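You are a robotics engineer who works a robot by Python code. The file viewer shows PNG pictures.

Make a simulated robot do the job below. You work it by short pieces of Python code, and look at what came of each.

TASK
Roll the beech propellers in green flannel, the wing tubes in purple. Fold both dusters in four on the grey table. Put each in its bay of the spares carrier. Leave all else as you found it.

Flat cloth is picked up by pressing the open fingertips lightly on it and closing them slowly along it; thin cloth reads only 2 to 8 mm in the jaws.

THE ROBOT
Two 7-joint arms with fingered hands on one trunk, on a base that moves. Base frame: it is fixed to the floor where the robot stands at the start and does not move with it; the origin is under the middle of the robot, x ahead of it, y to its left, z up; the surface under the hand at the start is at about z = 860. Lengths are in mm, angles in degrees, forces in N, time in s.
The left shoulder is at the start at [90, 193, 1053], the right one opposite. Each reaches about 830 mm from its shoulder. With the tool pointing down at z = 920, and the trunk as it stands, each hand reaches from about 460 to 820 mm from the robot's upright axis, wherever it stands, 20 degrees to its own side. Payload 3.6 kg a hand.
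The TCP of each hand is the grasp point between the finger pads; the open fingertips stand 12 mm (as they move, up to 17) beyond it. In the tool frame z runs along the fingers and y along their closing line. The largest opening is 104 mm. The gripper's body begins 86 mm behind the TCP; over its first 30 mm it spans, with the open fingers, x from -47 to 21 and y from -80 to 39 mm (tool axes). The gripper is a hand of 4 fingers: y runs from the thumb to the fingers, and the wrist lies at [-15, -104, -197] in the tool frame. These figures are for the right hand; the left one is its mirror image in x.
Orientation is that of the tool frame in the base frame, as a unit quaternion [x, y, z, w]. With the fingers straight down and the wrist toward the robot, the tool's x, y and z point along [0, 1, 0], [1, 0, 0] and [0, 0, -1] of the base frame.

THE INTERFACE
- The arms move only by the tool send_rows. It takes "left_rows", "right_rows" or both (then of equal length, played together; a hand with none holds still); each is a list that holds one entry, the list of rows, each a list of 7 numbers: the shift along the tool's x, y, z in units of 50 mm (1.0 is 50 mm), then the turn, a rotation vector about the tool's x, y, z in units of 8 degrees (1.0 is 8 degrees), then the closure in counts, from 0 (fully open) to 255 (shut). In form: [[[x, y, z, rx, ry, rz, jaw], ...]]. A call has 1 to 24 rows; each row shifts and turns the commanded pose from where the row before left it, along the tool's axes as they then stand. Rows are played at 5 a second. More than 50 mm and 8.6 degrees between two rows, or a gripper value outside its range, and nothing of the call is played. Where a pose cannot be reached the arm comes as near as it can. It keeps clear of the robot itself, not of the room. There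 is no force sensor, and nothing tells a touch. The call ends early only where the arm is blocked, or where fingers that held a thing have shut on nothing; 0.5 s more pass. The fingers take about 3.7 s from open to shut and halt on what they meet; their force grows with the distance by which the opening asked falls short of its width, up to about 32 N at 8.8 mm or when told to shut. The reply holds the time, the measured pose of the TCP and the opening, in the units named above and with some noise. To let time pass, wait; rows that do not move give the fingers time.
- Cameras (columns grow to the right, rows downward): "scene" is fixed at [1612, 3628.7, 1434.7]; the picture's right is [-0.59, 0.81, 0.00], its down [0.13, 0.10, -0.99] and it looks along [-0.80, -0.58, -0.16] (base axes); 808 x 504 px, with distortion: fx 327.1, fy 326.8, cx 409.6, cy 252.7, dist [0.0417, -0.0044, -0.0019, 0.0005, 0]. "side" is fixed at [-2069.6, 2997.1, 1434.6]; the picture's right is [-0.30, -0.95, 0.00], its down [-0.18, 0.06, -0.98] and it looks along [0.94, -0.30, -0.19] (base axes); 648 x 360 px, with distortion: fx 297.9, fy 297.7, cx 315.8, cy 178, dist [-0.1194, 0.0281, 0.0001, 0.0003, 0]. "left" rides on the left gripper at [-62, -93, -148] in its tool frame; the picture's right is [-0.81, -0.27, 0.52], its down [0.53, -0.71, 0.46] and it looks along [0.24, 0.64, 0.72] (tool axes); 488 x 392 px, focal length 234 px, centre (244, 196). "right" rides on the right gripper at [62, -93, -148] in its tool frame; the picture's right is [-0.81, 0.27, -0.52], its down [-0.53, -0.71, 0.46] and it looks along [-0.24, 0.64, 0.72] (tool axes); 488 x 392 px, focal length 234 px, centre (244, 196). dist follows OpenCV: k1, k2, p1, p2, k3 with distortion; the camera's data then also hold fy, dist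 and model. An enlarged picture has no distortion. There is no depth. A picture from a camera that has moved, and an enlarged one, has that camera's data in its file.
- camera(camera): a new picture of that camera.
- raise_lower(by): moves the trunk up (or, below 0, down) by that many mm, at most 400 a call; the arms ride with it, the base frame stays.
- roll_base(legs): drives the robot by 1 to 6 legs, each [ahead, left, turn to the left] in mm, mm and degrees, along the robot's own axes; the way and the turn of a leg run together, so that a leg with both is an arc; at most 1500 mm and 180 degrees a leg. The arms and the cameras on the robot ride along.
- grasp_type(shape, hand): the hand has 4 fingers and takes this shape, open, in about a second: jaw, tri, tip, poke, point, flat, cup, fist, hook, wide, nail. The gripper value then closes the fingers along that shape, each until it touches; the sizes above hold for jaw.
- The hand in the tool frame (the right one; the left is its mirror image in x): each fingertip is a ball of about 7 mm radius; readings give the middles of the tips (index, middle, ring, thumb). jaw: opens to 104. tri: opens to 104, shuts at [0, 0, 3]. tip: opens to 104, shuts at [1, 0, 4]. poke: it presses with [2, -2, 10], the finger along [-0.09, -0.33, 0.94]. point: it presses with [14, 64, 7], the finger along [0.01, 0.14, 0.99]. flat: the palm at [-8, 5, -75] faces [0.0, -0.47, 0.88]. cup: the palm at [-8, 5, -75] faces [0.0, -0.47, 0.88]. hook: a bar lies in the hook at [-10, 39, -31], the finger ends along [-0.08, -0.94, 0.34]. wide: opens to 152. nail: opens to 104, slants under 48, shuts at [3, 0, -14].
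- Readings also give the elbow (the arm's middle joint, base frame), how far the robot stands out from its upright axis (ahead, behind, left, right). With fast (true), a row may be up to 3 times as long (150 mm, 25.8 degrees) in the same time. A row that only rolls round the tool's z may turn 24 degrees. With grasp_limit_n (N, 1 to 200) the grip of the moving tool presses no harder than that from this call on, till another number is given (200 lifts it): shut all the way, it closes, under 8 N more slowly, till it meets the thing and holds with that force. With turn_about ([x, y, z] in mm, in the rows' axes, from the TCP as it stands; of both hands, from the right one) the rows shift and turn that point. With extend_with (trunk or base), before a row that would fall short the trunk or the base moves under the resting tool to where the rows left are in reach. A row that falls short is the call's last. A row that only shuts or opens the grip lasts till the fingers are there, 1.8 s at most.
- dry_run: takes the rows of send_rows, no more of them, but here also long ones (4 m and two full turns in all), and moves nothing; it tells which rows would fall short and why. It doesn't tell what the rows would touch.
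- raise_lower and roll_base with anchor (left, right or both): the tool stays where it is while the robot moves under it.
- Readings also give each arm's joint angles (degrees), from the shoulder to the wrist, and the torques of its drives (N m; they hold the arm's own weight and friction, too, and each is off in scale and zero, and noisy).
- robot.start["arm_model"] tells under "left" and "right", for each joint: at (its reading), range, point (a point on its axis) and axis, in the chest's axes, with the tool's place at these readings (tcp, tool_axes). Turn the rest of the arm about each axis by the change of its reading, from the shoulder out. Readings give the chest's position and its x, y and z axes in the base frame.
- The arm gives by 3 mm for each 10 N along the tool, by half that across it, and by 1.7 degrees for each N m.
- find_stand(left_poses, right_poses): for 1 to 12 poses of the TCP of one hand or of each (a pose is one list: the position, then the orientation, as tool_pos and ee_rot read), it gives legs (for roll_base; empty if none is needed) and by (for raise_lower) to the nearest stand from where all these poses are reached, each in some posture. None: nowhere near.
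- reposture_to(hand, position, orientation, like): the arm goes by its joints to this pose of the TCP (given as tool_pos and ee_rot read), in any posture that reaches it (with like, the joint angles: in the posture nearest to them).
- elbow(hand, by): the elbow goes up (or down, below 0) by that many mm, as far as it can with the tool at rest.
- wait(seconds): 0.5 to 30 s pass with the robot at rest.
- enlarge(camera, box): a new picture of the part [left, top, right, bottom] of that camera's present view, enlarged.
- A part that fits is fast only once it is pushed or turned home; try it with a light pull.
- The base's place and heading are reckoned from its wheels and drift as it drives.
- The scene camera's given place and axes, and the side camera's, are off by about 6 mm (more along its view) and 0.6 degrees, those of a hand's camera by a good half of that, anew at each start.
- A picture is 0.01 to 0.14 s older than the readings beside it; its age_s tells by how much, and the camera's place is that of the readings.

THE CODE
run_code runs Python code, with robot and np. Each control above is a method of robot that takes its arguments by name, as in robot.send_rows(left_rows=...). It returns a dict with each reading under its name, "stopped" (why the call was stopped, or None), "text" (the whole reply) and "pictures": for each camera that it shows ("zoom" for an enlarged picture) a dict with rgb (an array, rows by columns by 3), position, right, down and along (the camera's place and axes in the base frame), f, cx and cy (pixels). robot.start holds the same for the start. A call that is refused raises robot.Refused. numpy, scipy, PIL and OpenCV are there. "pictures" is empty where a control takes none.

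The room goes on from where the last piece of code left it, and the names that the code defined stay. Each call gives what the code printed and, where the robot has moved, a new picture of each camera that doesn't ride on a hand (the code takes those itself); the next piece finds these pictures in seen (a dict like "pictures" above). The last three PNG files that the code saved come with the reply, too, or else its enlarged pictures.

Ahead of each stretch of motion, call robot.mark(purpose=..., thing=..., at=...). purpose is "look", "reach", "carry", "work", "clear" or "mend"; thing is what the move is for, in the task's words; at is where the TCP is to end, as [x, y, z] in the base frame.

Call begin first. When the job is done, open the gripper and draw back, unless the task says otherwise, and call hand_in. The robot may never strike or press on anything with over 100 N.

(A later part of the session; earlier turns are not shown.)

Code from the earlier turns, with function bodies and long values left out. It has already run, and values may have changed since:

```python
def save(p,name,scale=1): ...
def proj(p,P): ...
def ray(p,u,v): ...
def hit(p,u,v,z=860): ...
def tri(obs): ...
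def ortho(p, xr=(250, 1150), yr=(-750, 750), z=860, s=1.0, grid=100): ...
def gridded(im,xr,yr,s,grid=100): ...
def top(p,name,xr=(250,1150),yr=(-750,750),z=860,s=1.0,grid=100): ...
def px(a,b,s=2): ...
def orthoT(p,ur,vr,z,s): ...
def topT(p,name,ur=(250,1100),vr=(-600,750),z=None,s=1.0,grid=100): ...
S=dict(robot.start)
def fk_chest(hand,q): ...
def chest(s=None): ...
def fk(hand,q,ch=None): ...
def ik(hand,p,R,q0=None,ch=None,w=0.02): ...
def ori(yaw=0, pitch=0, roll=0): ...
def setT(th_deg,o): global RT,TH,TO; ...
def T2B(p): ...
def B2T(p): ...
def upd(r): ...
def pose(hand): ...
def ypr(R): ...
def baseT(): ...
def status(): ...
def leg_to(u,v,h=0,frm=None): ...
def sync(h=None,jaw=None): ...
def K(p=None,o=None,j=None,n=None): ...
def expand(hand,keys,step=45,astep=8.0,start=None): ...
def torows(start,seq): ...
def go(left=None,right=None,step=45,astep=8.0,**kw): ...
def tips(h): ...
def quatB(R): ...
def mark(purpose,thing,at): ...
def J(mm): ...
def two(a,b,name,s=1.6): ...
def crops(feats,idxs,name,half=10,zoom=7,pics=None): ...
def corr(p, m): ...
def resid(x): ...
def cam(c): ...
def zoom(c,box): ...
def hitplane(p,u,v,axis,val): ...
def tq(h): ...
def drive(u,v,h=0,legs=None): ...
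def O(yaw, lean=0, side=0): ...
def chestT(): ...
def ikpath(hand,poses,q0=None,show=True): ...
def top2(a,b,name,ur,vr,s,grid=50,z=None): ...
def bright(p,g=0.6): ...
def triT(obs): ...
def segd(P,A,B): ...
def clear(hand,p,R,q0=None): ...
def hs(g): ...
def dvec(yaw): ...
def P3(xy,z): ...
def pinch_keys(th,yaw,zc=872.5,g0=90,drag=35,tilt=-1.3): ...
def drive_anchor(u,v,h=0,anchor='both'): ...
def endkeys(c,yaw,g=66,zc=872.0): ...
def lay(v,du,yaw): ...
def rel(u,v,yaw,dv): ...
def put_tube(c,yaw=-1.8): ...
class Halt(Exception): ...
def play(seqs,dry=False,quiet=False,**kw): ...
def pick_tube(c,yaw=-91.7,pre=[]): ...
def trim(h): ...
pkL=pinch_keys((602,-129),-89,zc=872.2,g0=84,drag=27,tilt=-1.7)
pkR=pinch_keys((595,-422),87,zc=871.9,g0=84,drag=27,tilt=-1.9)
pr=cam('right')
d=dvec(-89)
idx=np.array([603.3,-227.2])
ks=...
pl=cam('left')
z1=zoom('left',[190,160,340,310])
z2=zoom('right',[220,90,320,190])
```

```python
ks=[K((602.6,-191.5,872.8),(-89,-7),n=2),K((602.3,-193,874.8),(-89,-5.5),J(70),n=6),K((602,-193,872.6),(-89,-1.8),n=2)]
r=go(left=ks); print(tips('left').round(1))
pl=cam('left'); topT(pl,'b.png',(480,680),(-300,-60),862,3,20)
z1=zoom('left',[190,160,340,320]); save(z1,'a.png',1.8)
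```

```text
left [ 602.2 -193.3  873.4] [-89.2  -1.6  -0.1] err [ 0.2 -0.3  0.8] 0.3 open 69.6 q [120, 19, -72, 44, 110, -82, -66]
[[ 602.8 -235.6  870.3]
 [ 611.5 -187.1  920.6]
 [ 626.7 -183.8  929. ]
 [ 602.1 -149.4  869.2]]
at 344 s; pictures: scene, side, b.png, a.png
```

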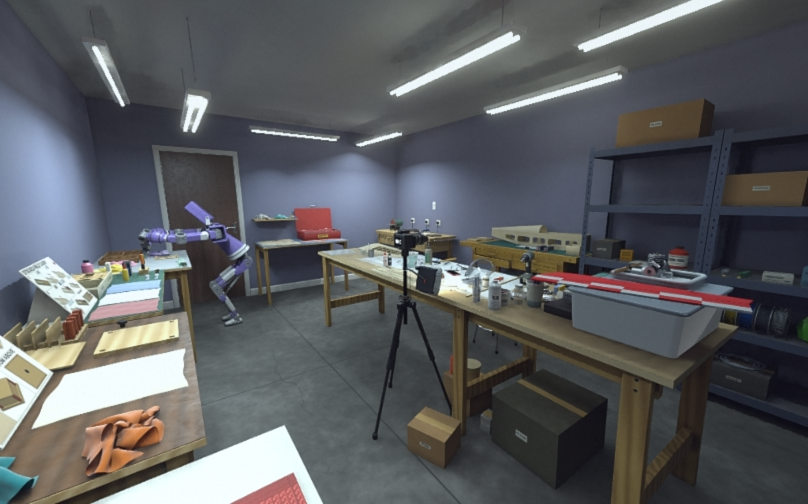

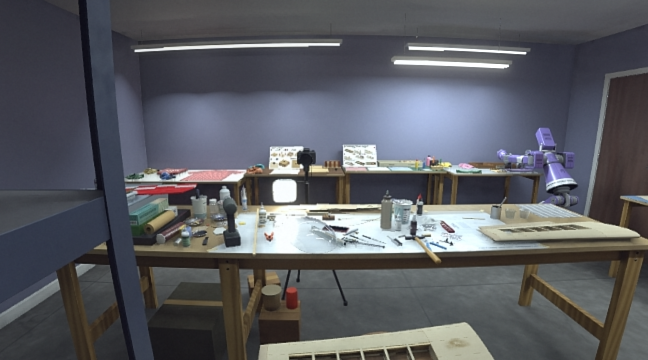

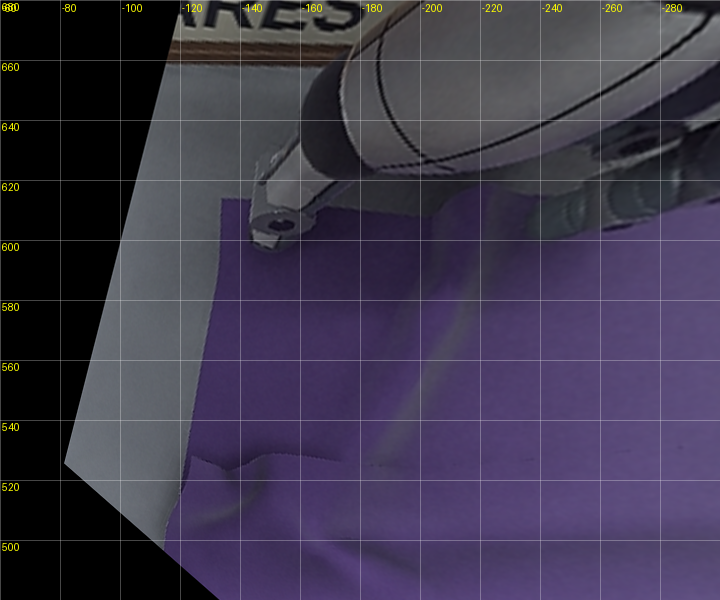

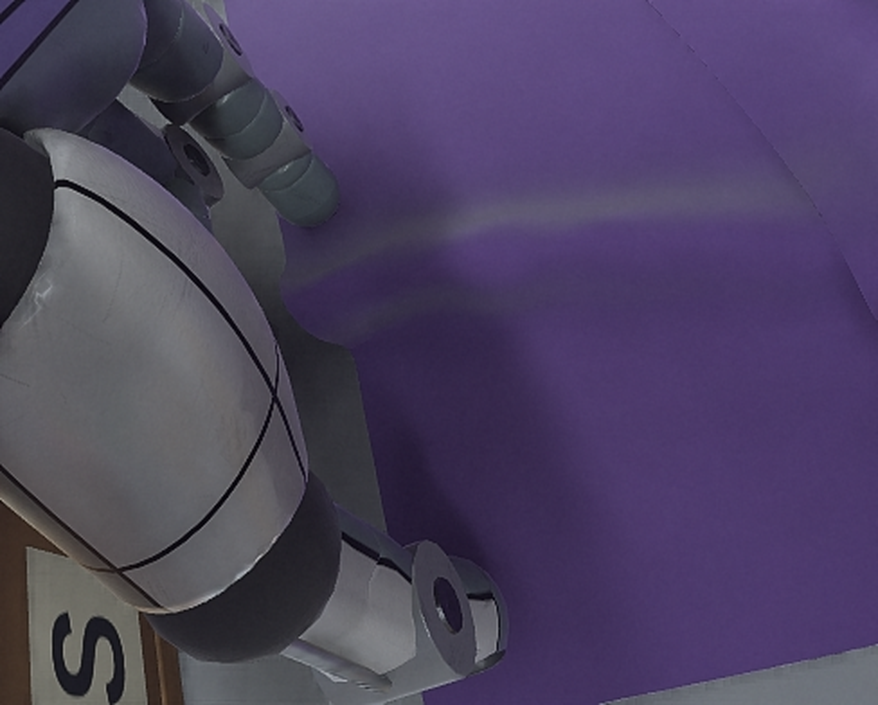

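```python
mark('reach','purple flannel far corners',(597,-388,873))
d=dvec(-91); th=np.array([601.0,-158.5])
L=[K(P3(th+hs(61)*d,872.2),(-91,-1.7),J(61),n=3),K(P3(th+hs(30)*d,872.0),(-91,-2),J(30),n=6),K(P3(th+hs(2)*d,872.2),(-91,-3),J(2),n=6),K(j=255)]
R_=[K(n=3)]+pkR['ph2']
r=go(left=L,right=R_,grasp_limit_n=10); print(tips('left').round(1),tips('right').round(1))
eL=pose('left')[0]; eR=pose('right')[0]
mark('work','purple flannel far edge over the wing tubes',(410,-388,877))
L=[K((eL[0]-4,eL[1],888),(-90,-2),n=2),K((575,eL[1],915),(-88,-1),n=2)]
R_=[K((eR[0]-4,eR[1],888),(87,-2),n=2),K((572,eR[1],913),(85,-1),n=2)]
r=go(left=L,right=R_)
pr=cam('right'); pl=cam('left'); two(pl,pr,'a.png')
```

```text
left [ 601.  -166.7  873.1] [-91.5  -2.7  -0.2] err [0.2 0.1 0.9] 0.6 open 0.0 q [120, 21, -70, 41, 111, -85, -72]
right [ 596.4 -386.5  873.1] [87.1 -2.6 -0.1] err [-0.4  0.2  0.9] 0.4 open 7.2 q [119, 25, -71, 47, 112, -83, -68]
[[ 598.6 -172.4  868.9]
 [ 609.5 -161.2  923.5]
 [ 626.3 -157.3  929.6]
 [ 601.2 -162.7  870.5]] [[ 594.4 -380.7  870.8]
 [ 604.1 -391.8  931.8]
 [ 621.1 -395.6  939. ]
 [ 594.9 -396.7  870.4]]
left [ 574.9 -167.3  915.9] [-88.4  -0.7  -0.2] err [-0.1 -0.6  0.9] 0.5 open 0.0 q [123, 28, -72, 58, 111, -83, -58]
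right [ 571.5 -386.6  913.6] [84.9 -1.1 -0.1] err [-0.5 -0.1  0.6] 0.2 open 7.2 q [122, 31, -71, 60, 111, -82, -57]
at 349 s; pictures: scene, side, a.png
```

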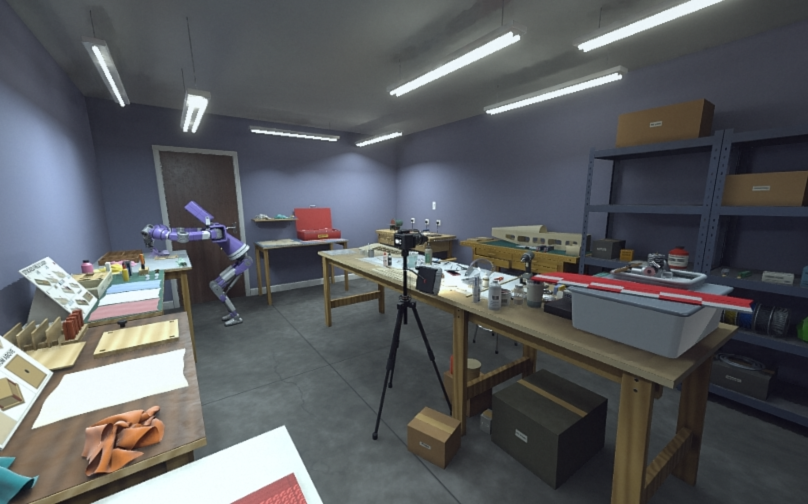

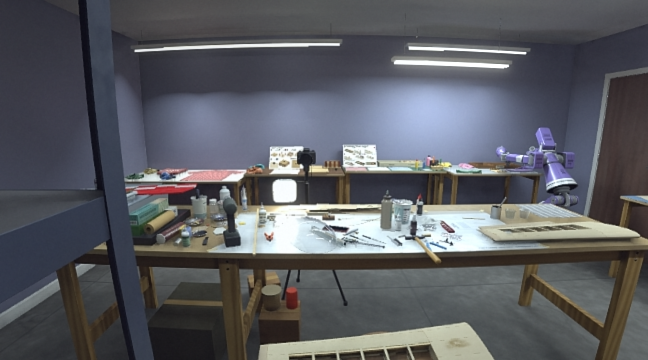

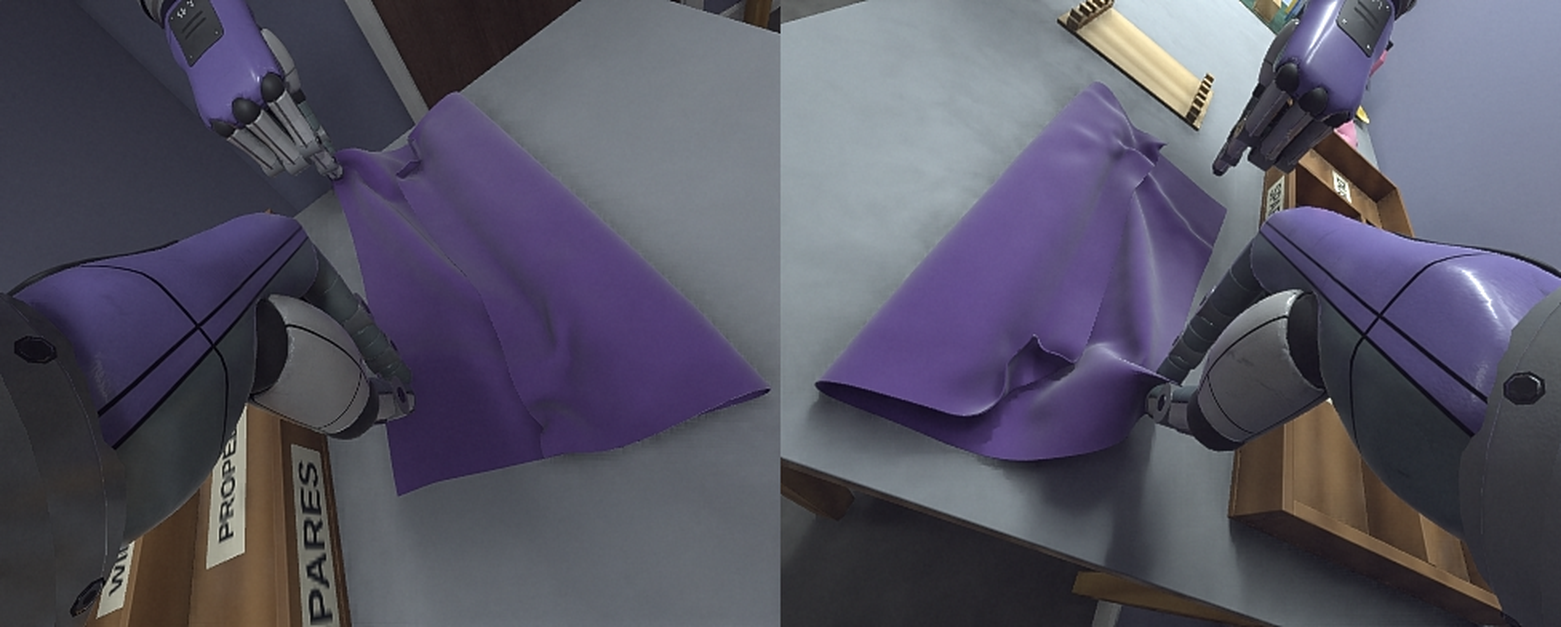

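```python
print(B2T(hit(pl,398/1.6,495/1.6,862)).round(1),B2T(hit(pl,388/1.6,428/1.6,862)).round(1),B2T(hit(pr,(1226-780.8)/1.6,209/1.6,862)).round(1))
top2(pl,pr,'c.png',(420,680),((-330,-90),(-440,-100)),2.4,20,862)
```

```text
[ 615.2 -138.1  862. ] [ 610.3 -176.7  862. ] [ 615.6 -136.   862. ]
at 349 s; pictures: c.png
```

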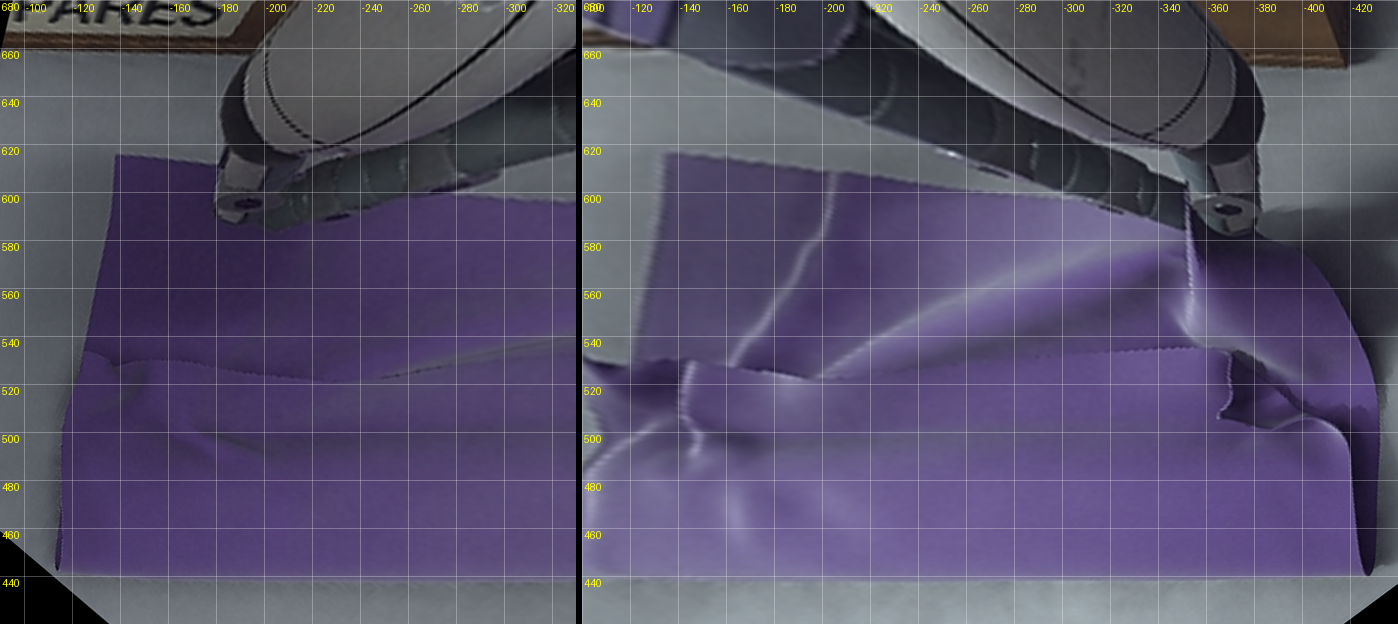

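```python
trim('left')
mark('mend','purple flannel far left corner',(597,-186,873))
pkL=pinch_keys((599,-149),-94,zc=872.1,g0=82,drag=30,tilt=-1.7)
r=go(left=[K((592,-192,900),(-93,-1.7),J(60),n=6),K(pkL['pre']['p'],pkL['pre']['R'],pkL['pre']['j'],n=5)])
trim('left')
r=go(left=pkL['down']); print(tips('left').round(1))
r=go(left=pkL['ph1']); print(tips('left').round(1))
pl=cam('left'); topT(pl,'b.png',(480,680),(-300,-60),862,3,20)
z1=zoom('left',[190,160,340,320]); save(z1,'a.png',1.8)
```

```text
left [ 596.  -197.   883.8] [-94.4  -1.5  -0.3] err [ 0.4  0.2 -0.3] 0.6 open 83.8 q [121, 17, -72, 40, 111, -86, -71]
left [ 596.  -197.   872.6] [-94.4  -1.5  -0.3] err [0.4 0.2 0.5] 0.6 open 81.2 q [120, 17, -71, 40, 110, -85, -72]
[[ 592.1 -246.   870.2]
 [ 604.8 -193.5  919.4]
 [ 621.1 -190.5  927.2]
 [ 599.9 -147.9  868.3]]
left [ 594.7 -212.3  873.2] [-94.4  -1.5  -0.3] err [ 0.1 -0.2  0.9] 0.6 open 52.2 q [120, 16, -71, 40, 110, -84, -70]
[[ 592.3 -245.5  870.5]
 [ 603.3 -207.1  920. ]
 [ 619.7 -205.8  927.8]
 [ 597.4 -177.3  869.4]]
at 355 s; pictures: scene, side, b.png, a.png
```

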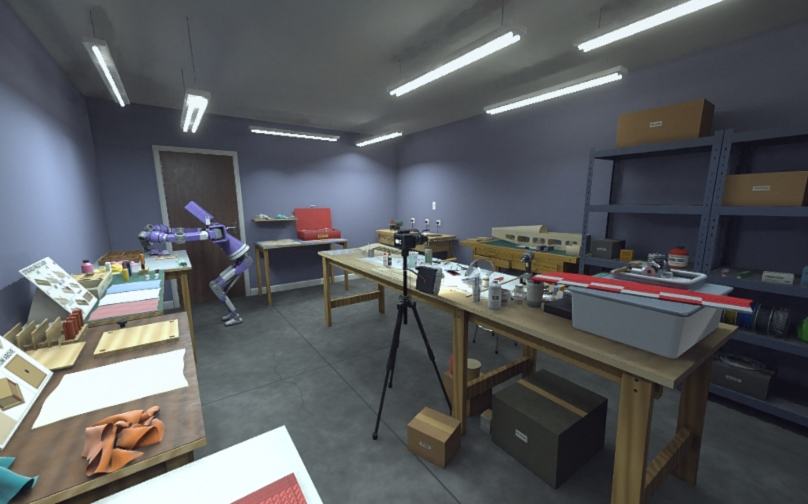

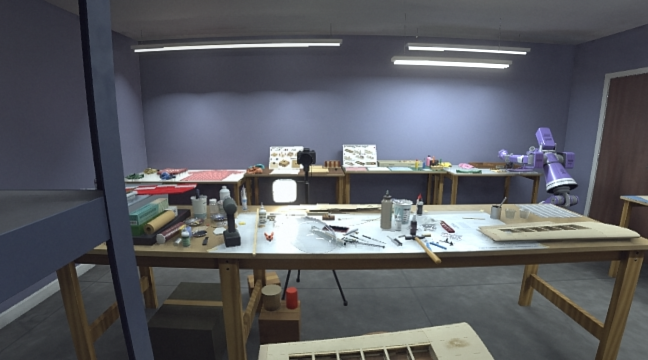

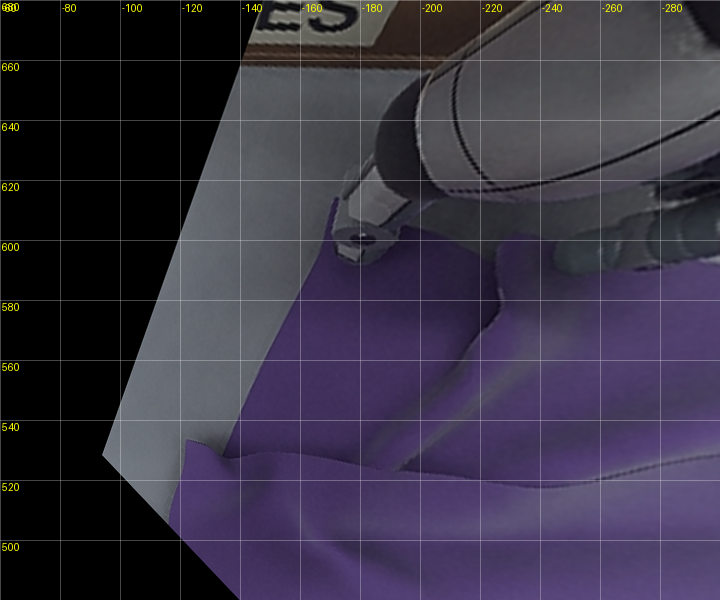

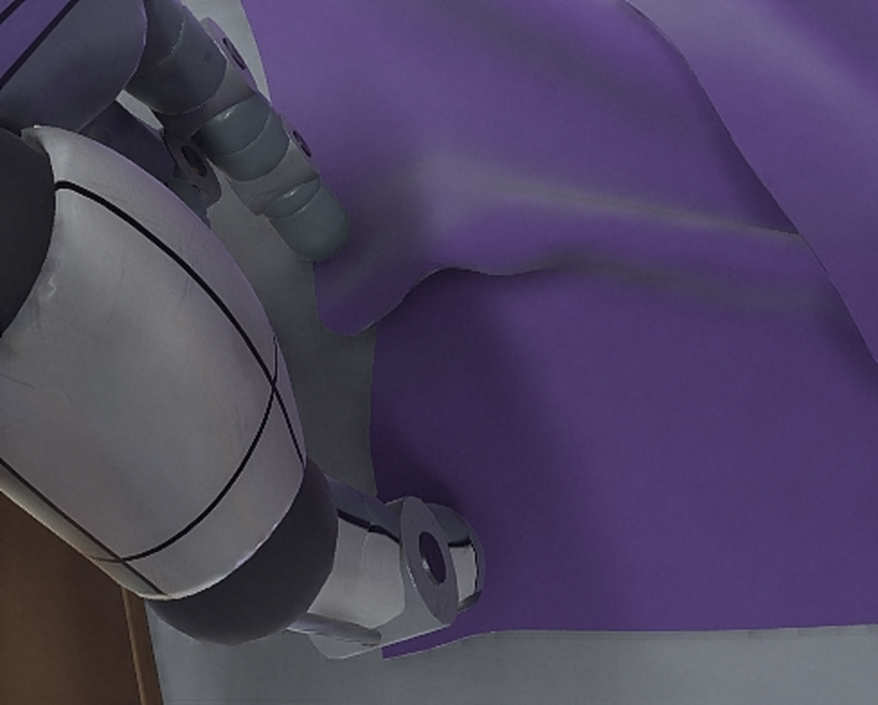

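```python
ks=[K((593,-212,873.0),(-93,1),J(50),n=1),K((589,-221,872.8),(-90,2),J(24),n=5),K((587.5,-214,872.3),(-90,-1),J(2),n=6),K(j=255)]
r=go(left=ks); print(tips('left').round(1))
r=go(left=[K((583,-211,892),(-90,-1),n=3)])
pr=cam('right'); pl=cam('left'); two(pl,pr,'a.png')
```

```text
left [ 587.8 -214.2  873. ] [-90.4  -0.6  -0.1] err [ 0.3 -0.2  0.7] 0.6 open 0.0 q [120, 20, -74, 50, 110, -79, -62]
[[ 585.7 -218.5  869.2]
 [ 597.  -210.2  922.5]
 [ 612.7 -206.7  930. ]
 [ 589.3 -209.3  868.8]]
left [ 583.  -210.9  892.5] [-90.4  -0.6  -0.1] err [0.  0.1 0.5] 0.6 open 0.0 q [122, 21, -73, 53, 110, -81, -60]
at 360 s; pictures: scene, side, a.png
```

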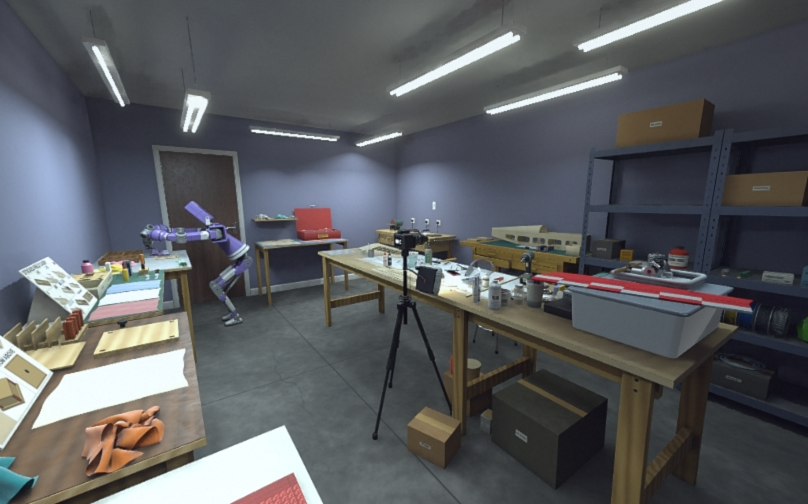

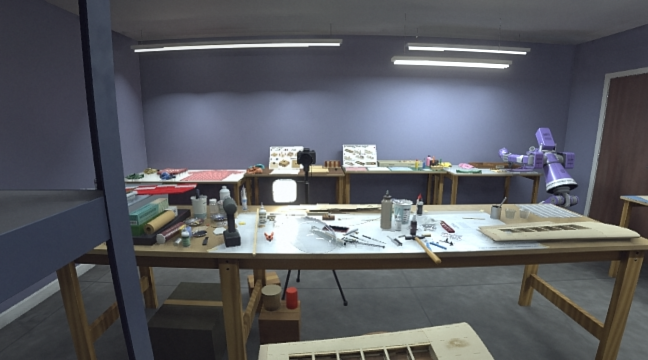

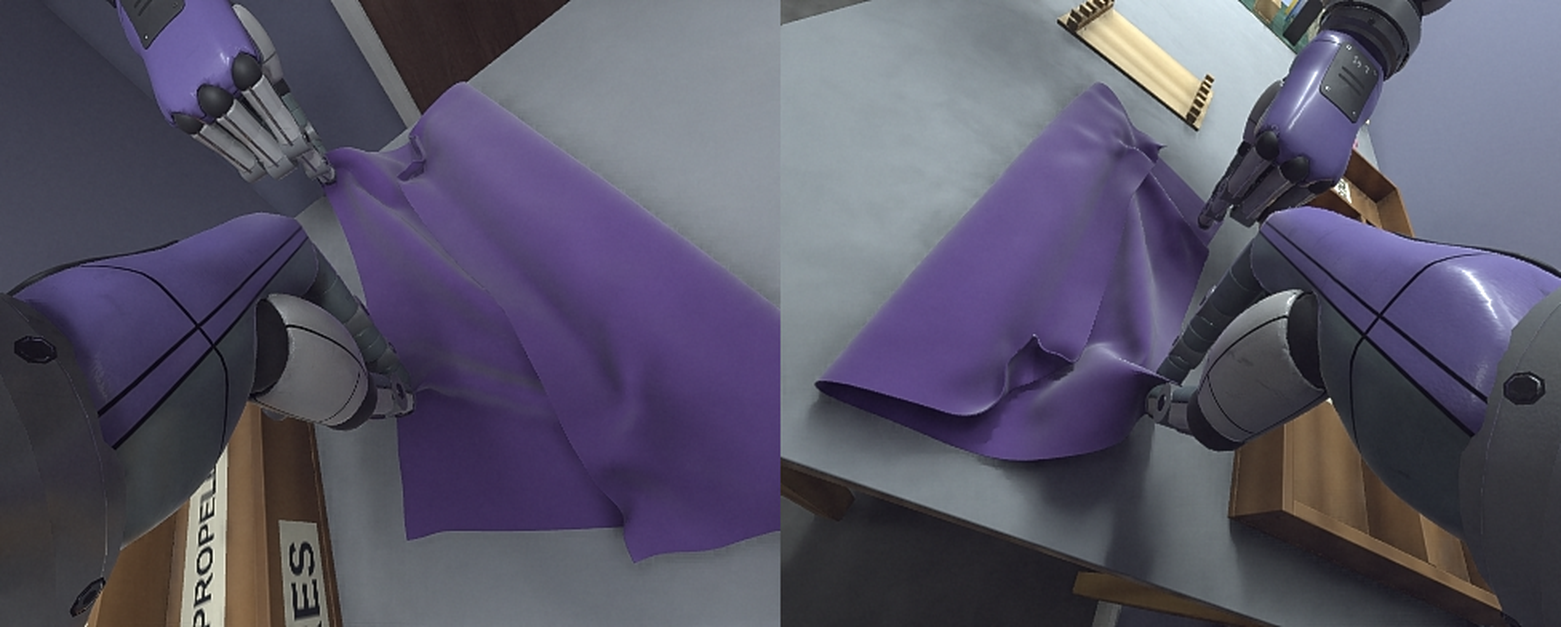

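```python
z1=zoom('left',[200,170,400,350]); save(bright(z1,1.5) if False else z1,'a.png',1.9)
z2=zoom('right',[190,90,300,200]); save(z2,'b.png',1.9)
top2(pl,pr,'c.png',(420,680),((-330,-90),(-440,-100)),2.4,20,862)
print(S['left_fingertips'],S['right_fingertips'])
```

```text
[[-1.3, 5.0, 4.2], [8.7, -3.2, -57.8], [24.8, -5.3, -64.9], [1.5, -4.9, 4.1]] [[2.3, 5.6, 2.6], [-8.0, -2.2, -58.8], [-25.2, -4.8, -66.1], [1.0, -10.3, 2.2]]
at 360 s; pictures: a.png, b.png, c.png
```

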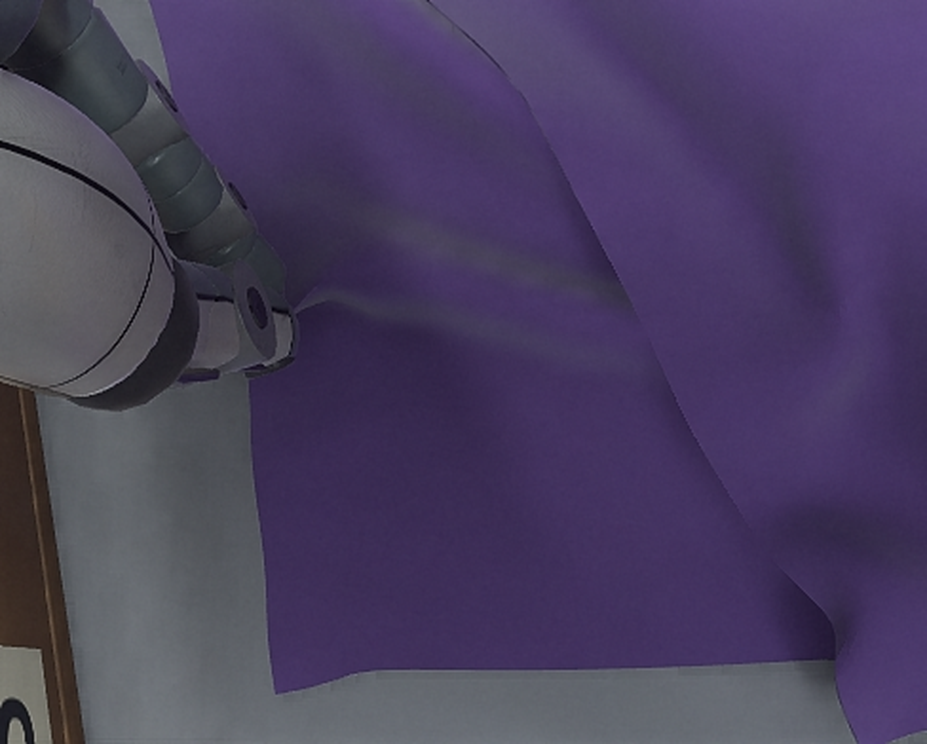

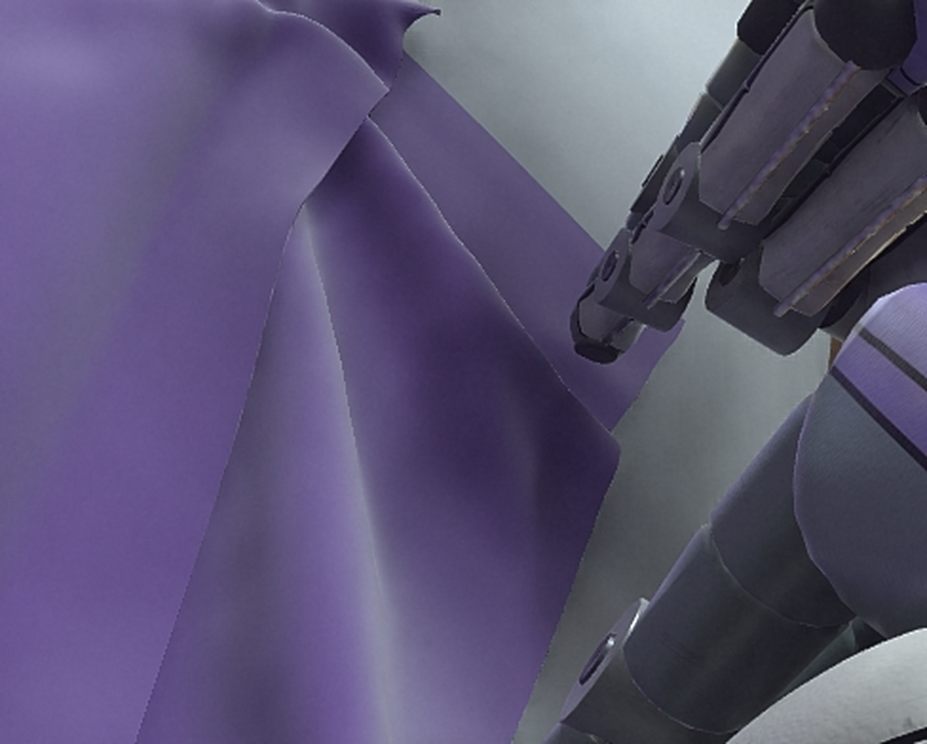

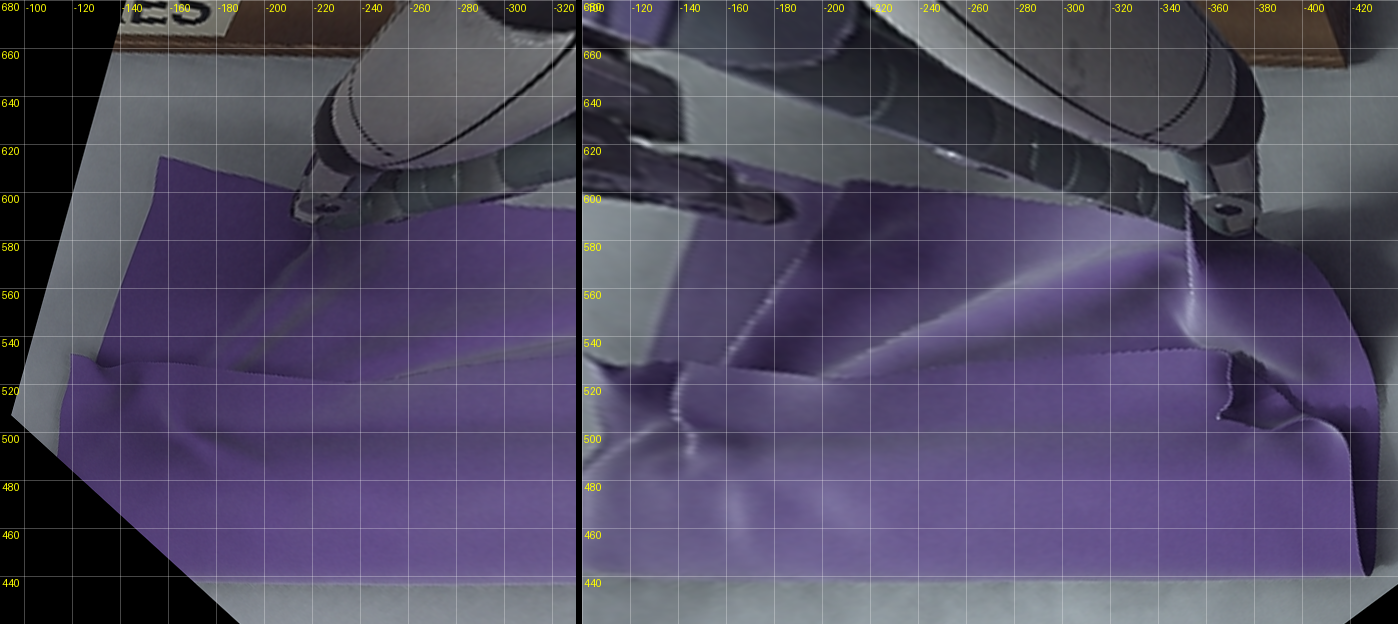

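```python
trim('left')
yw=-95; d=dvec(yw)
th0=np.array([597.,-169]); th1=np.array([599.,-148])
ks=[K(P3(th0+hs(70)*d,890),(yw,-6),J(70),n=9),K(P3(th0+hs(70)*d,879),n=2),K(P3(th0+hs(70)*d,875.2),n=2)]
r=go(left=ks); print(tips('left').round(1))
r=go(left=[K(P3(th1+hs(70)*d,875.2),n=5),K(P3(th1+hs(70)*d,871.8),(yw,-1.4),n=3)]); print(tips('left').round(1))
pl=cam('left'); topT(pl,'b.png',(480,680),(-300,-60),862,3,20)
```

```text
left [ 593.  -211.6  875.8] [-95.4  -5.6  -0. ] err [-0.3 -0.4  0.6] 0.5 open 69.3 q [119, 17, -70, 41, 113, -84, -72]
[[ 589.3 -254.2  876.5]
 [ 602.5 -204.1  922.7]
 [ 619.4 -200.4  928.9]
 [ 597.  -169.7  868.4]]
left [ 595.  -190.2  872.2] [-95.5  -1.   -0.2] err [-0.3 -0.   0.4] 0.6 open 70.8 q [120, 17, -71, 40, 110, -86, -73]
[[ 591.3 -232.7  869.4]
 [ 604.3 -186.5  919.6]
 [ 621.1 -183.4  926.2]
 [ 599.4 -146.6  867.6]]
at 365 s; pictures: scene, side, b.png
```

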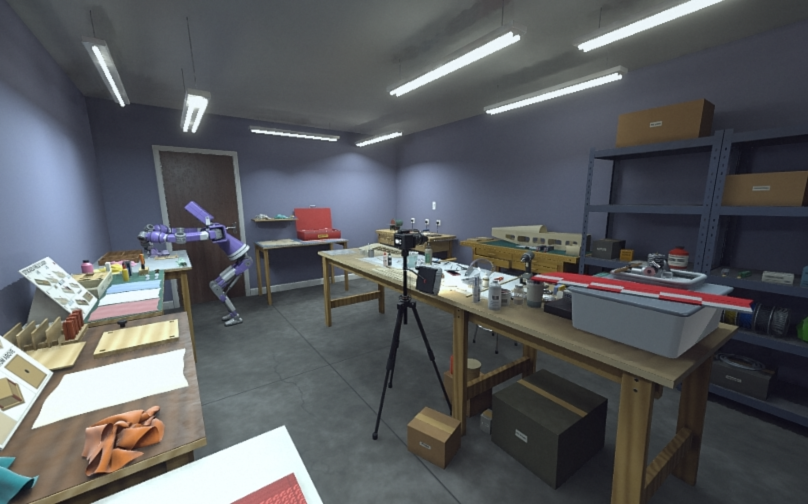

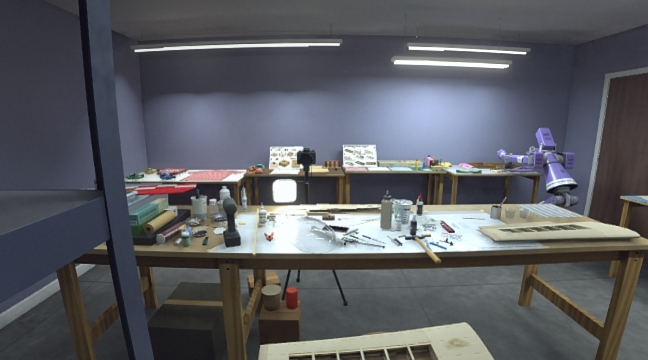

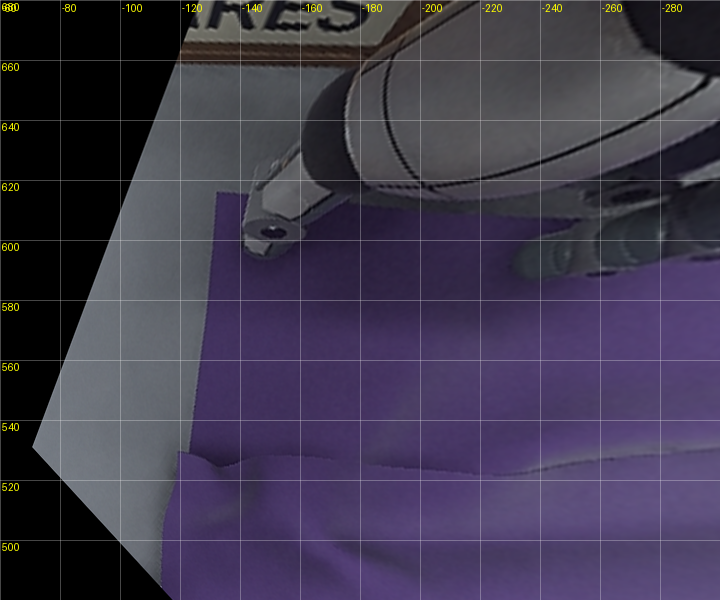

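```python
idx=np.array([591.5,-232.5])
r=go(left=[K(P3(idx-hs(40)*d,871.2),(yw,-1.2),J(40),n=9)]); print(tips('left').round(1))
z1=zoom('left',[190,160,340,320]); save(z1,'a.png',1.8)
pl=cam('left'); topT(pl,'b.png',(480,680),(-300,-60),862,3,20)
```

```text
left [ 594.  -204.6  871. ] [-95.3  -0.9  -0.2] err [ 0.2  0.7 -0.2] 0.5 open 31.0 q [120, 16, -71, 41, 110, -85, -71]
[[ 590.8 -218.6  868.2]
 [ 602.8 -200.7  922.2]
 [ 619.7 -199.4  929.1]
 [ 594.6 -189.   868.9]]
at 368 s; pictures: scene, side, a.png, b.png
```

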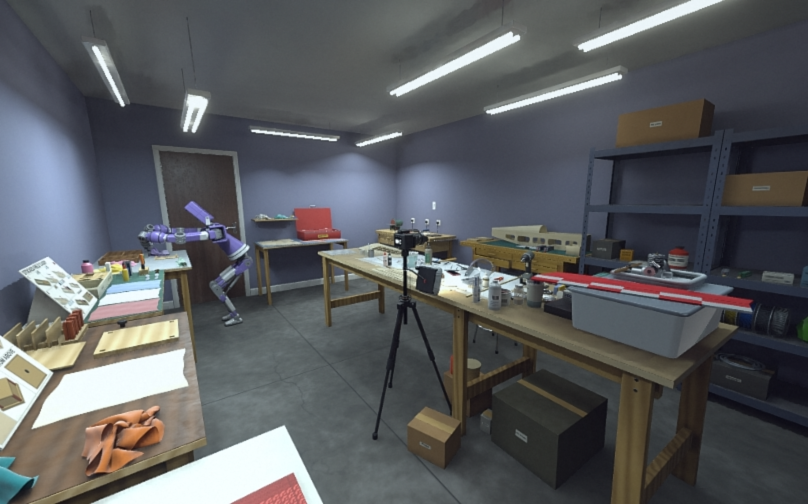

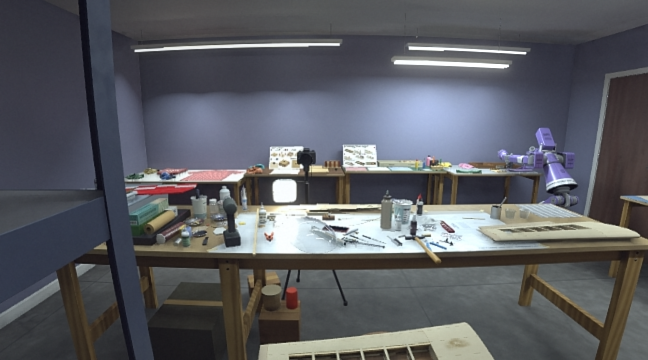

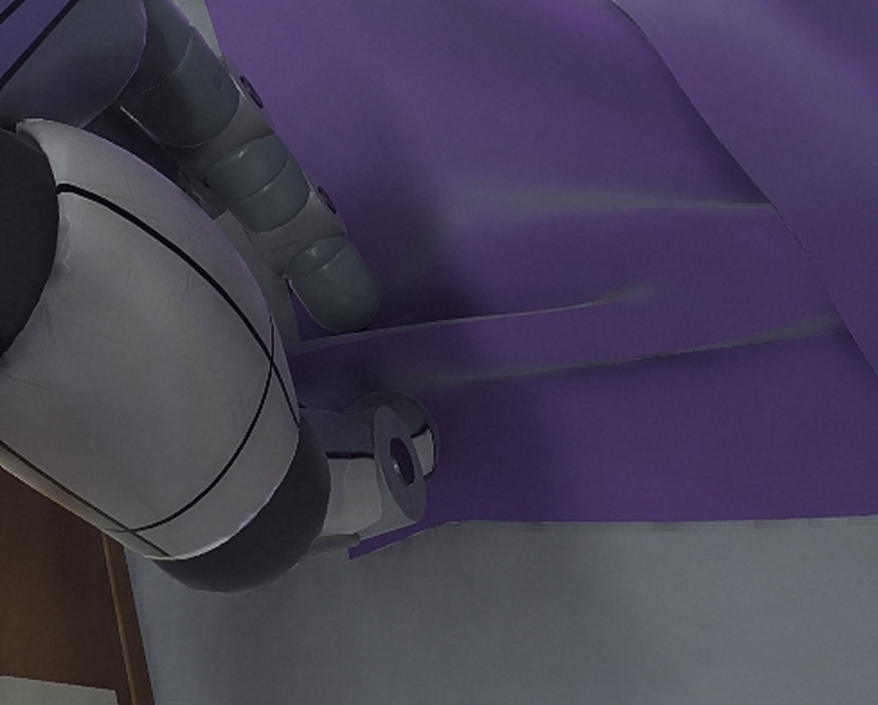

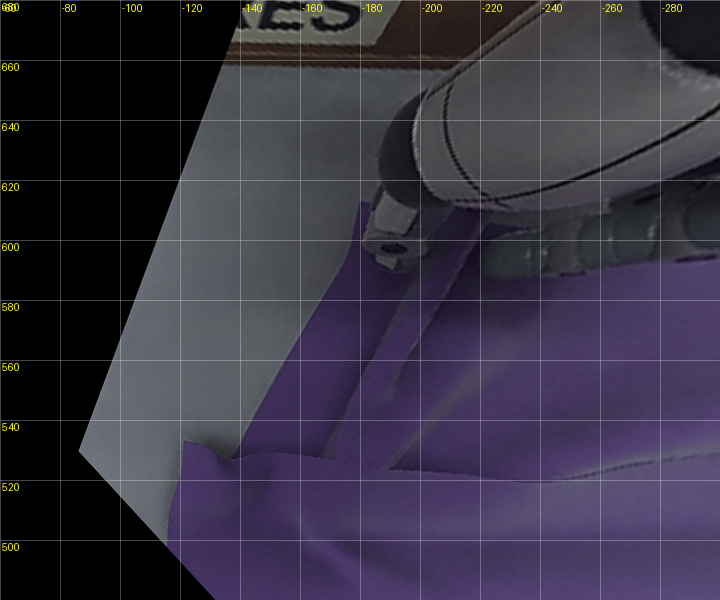

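```python
r=go(left=[K((593,-203,871.6),(yw,-2),J(20),n=2),K((593,-202.5,872.2),(yw,-2.5),J(2),n=4),K(j=255)]); print(tips('left').round(1))
mark('work','purple flannel far edge over the wing tubes',(410,-385,877))
r=go(left=[K((589,-199,888),(-94,-2),n=2),K((575,-192,912),(-90,-1),n=2)])
pr=cam('right'); pl=cam('left'); two(pl,pr,'a.png')
```

```text
left [ 592.9 -202.4  871.9] [-95.3  -2.2  -0.3] err [-0.1  0.1 -0.3] 0.6 open 9.9 q [120, 17, -70, 41, 110, -86, -72]
[[ 591.2 -208.6  870.1]
 [ 601.4 -199.2  931.5]
 [ 619.4 -198.1  937.8]
 [ 592.9 -194.2  868.7]]
left [ 574.8 -191.8  912.2] [-90.2  -0.8  -0.2] err [-0.2  0.2  0.2] 0.3 open 9.9 q [122, 25, -72, 56, 111, -83, -58]
at 372 s; pictures: scene, side, a.png
```

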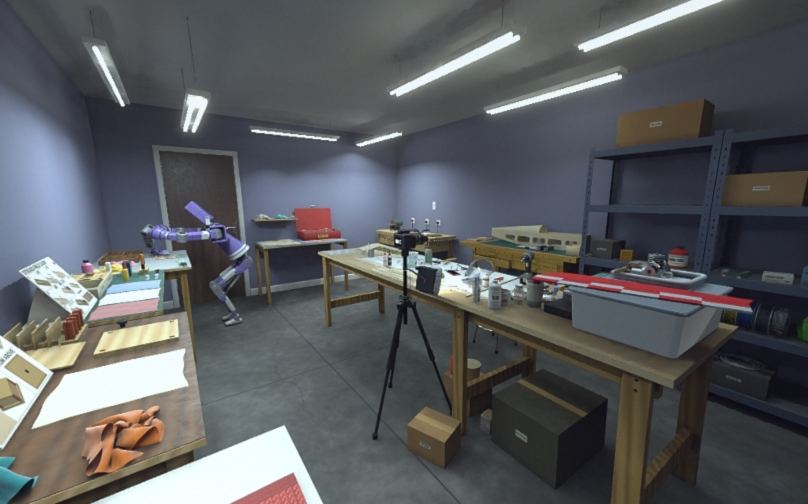

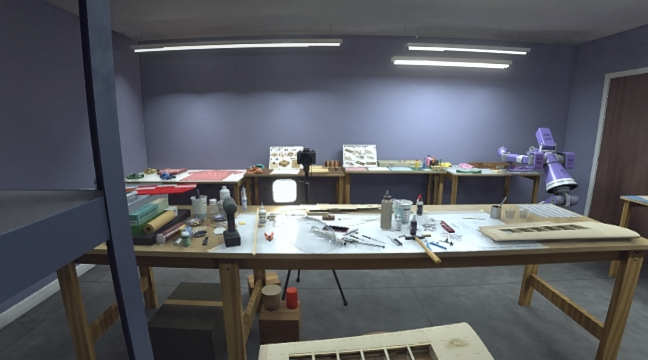

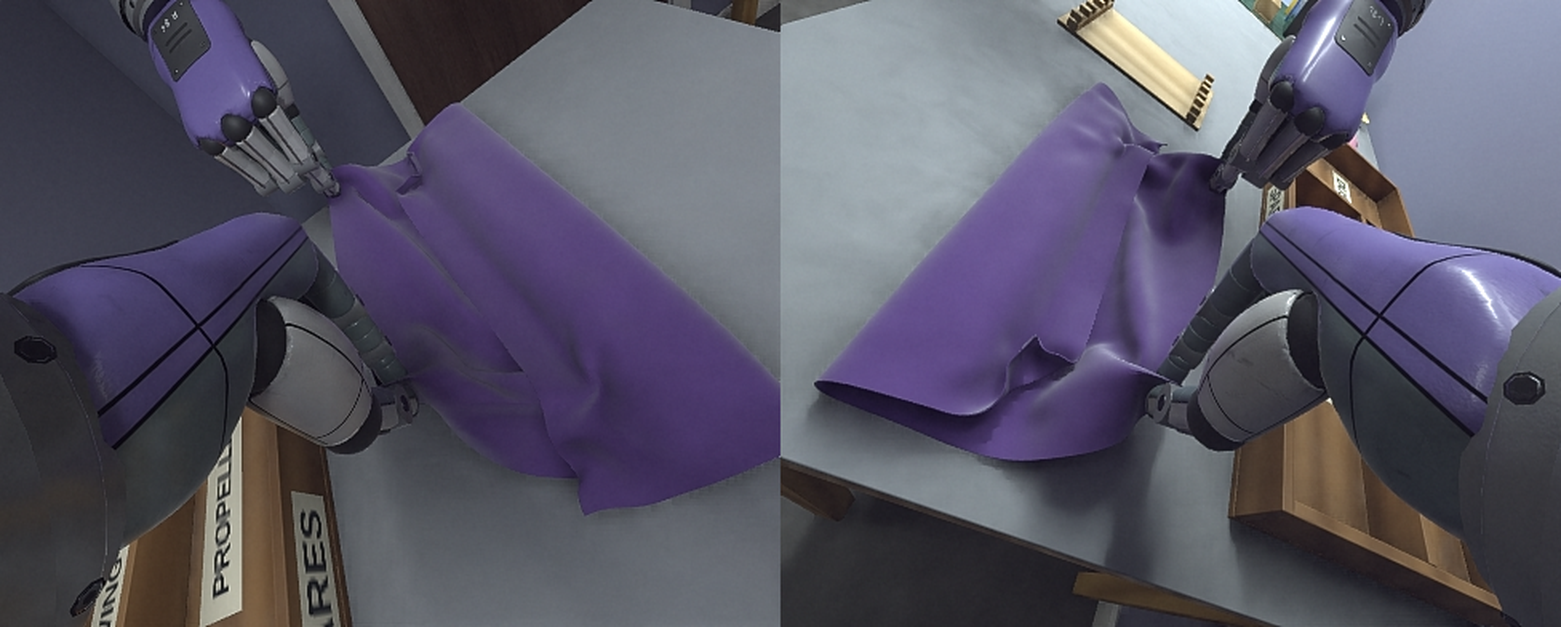

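```python
L=[K((545,-186,940),(-88,-1),n=2),K((500,-181,955),(-86,-1),n=3),K((455,-179,945),(-84,-1),n=3),K((420,-178,920),(-82,-1),n=3),K((403,-178,897),(-80,-1),n=3)]
R_=[K((545,-384,938),(84,-1),n=2),K((500,-381,953),(82,-1),n=3),K((455,-379,943),(80,-1),n=3),K((421,-378,919),(78,-1),n=3),K((405,-378,897),(76,-1),n=3)]
r=go(left=L,right=R_)
pr=cam('right'); pl=cam('left'); two(pl,pr,'a.png')
z2=zoom('scene',[160,243,196,266]); save(z2,'b.png',1.3)
top2(pl,pr,'c.png',(340,560),((-330,-90),(-460,-220)),3,20,872)
```

```text
left [ 403.6 -177.4  897.3] [-80.4  -0.9   0.3] err [0.6 0.6 0.3] 0.5 open 9.9 q [118, 55, -73, 117, 103, -65, -20]
right [ 404.4 -378.5  897. ] [76.3 -1.1 -0.2] err [-0.6 -0.5  0. ] 0.3 open 7.2 q [117, 59, -72, 117, 104, -65, -21]
at 375 s; pictures: scene, side, a.png, b.png, c.png
```

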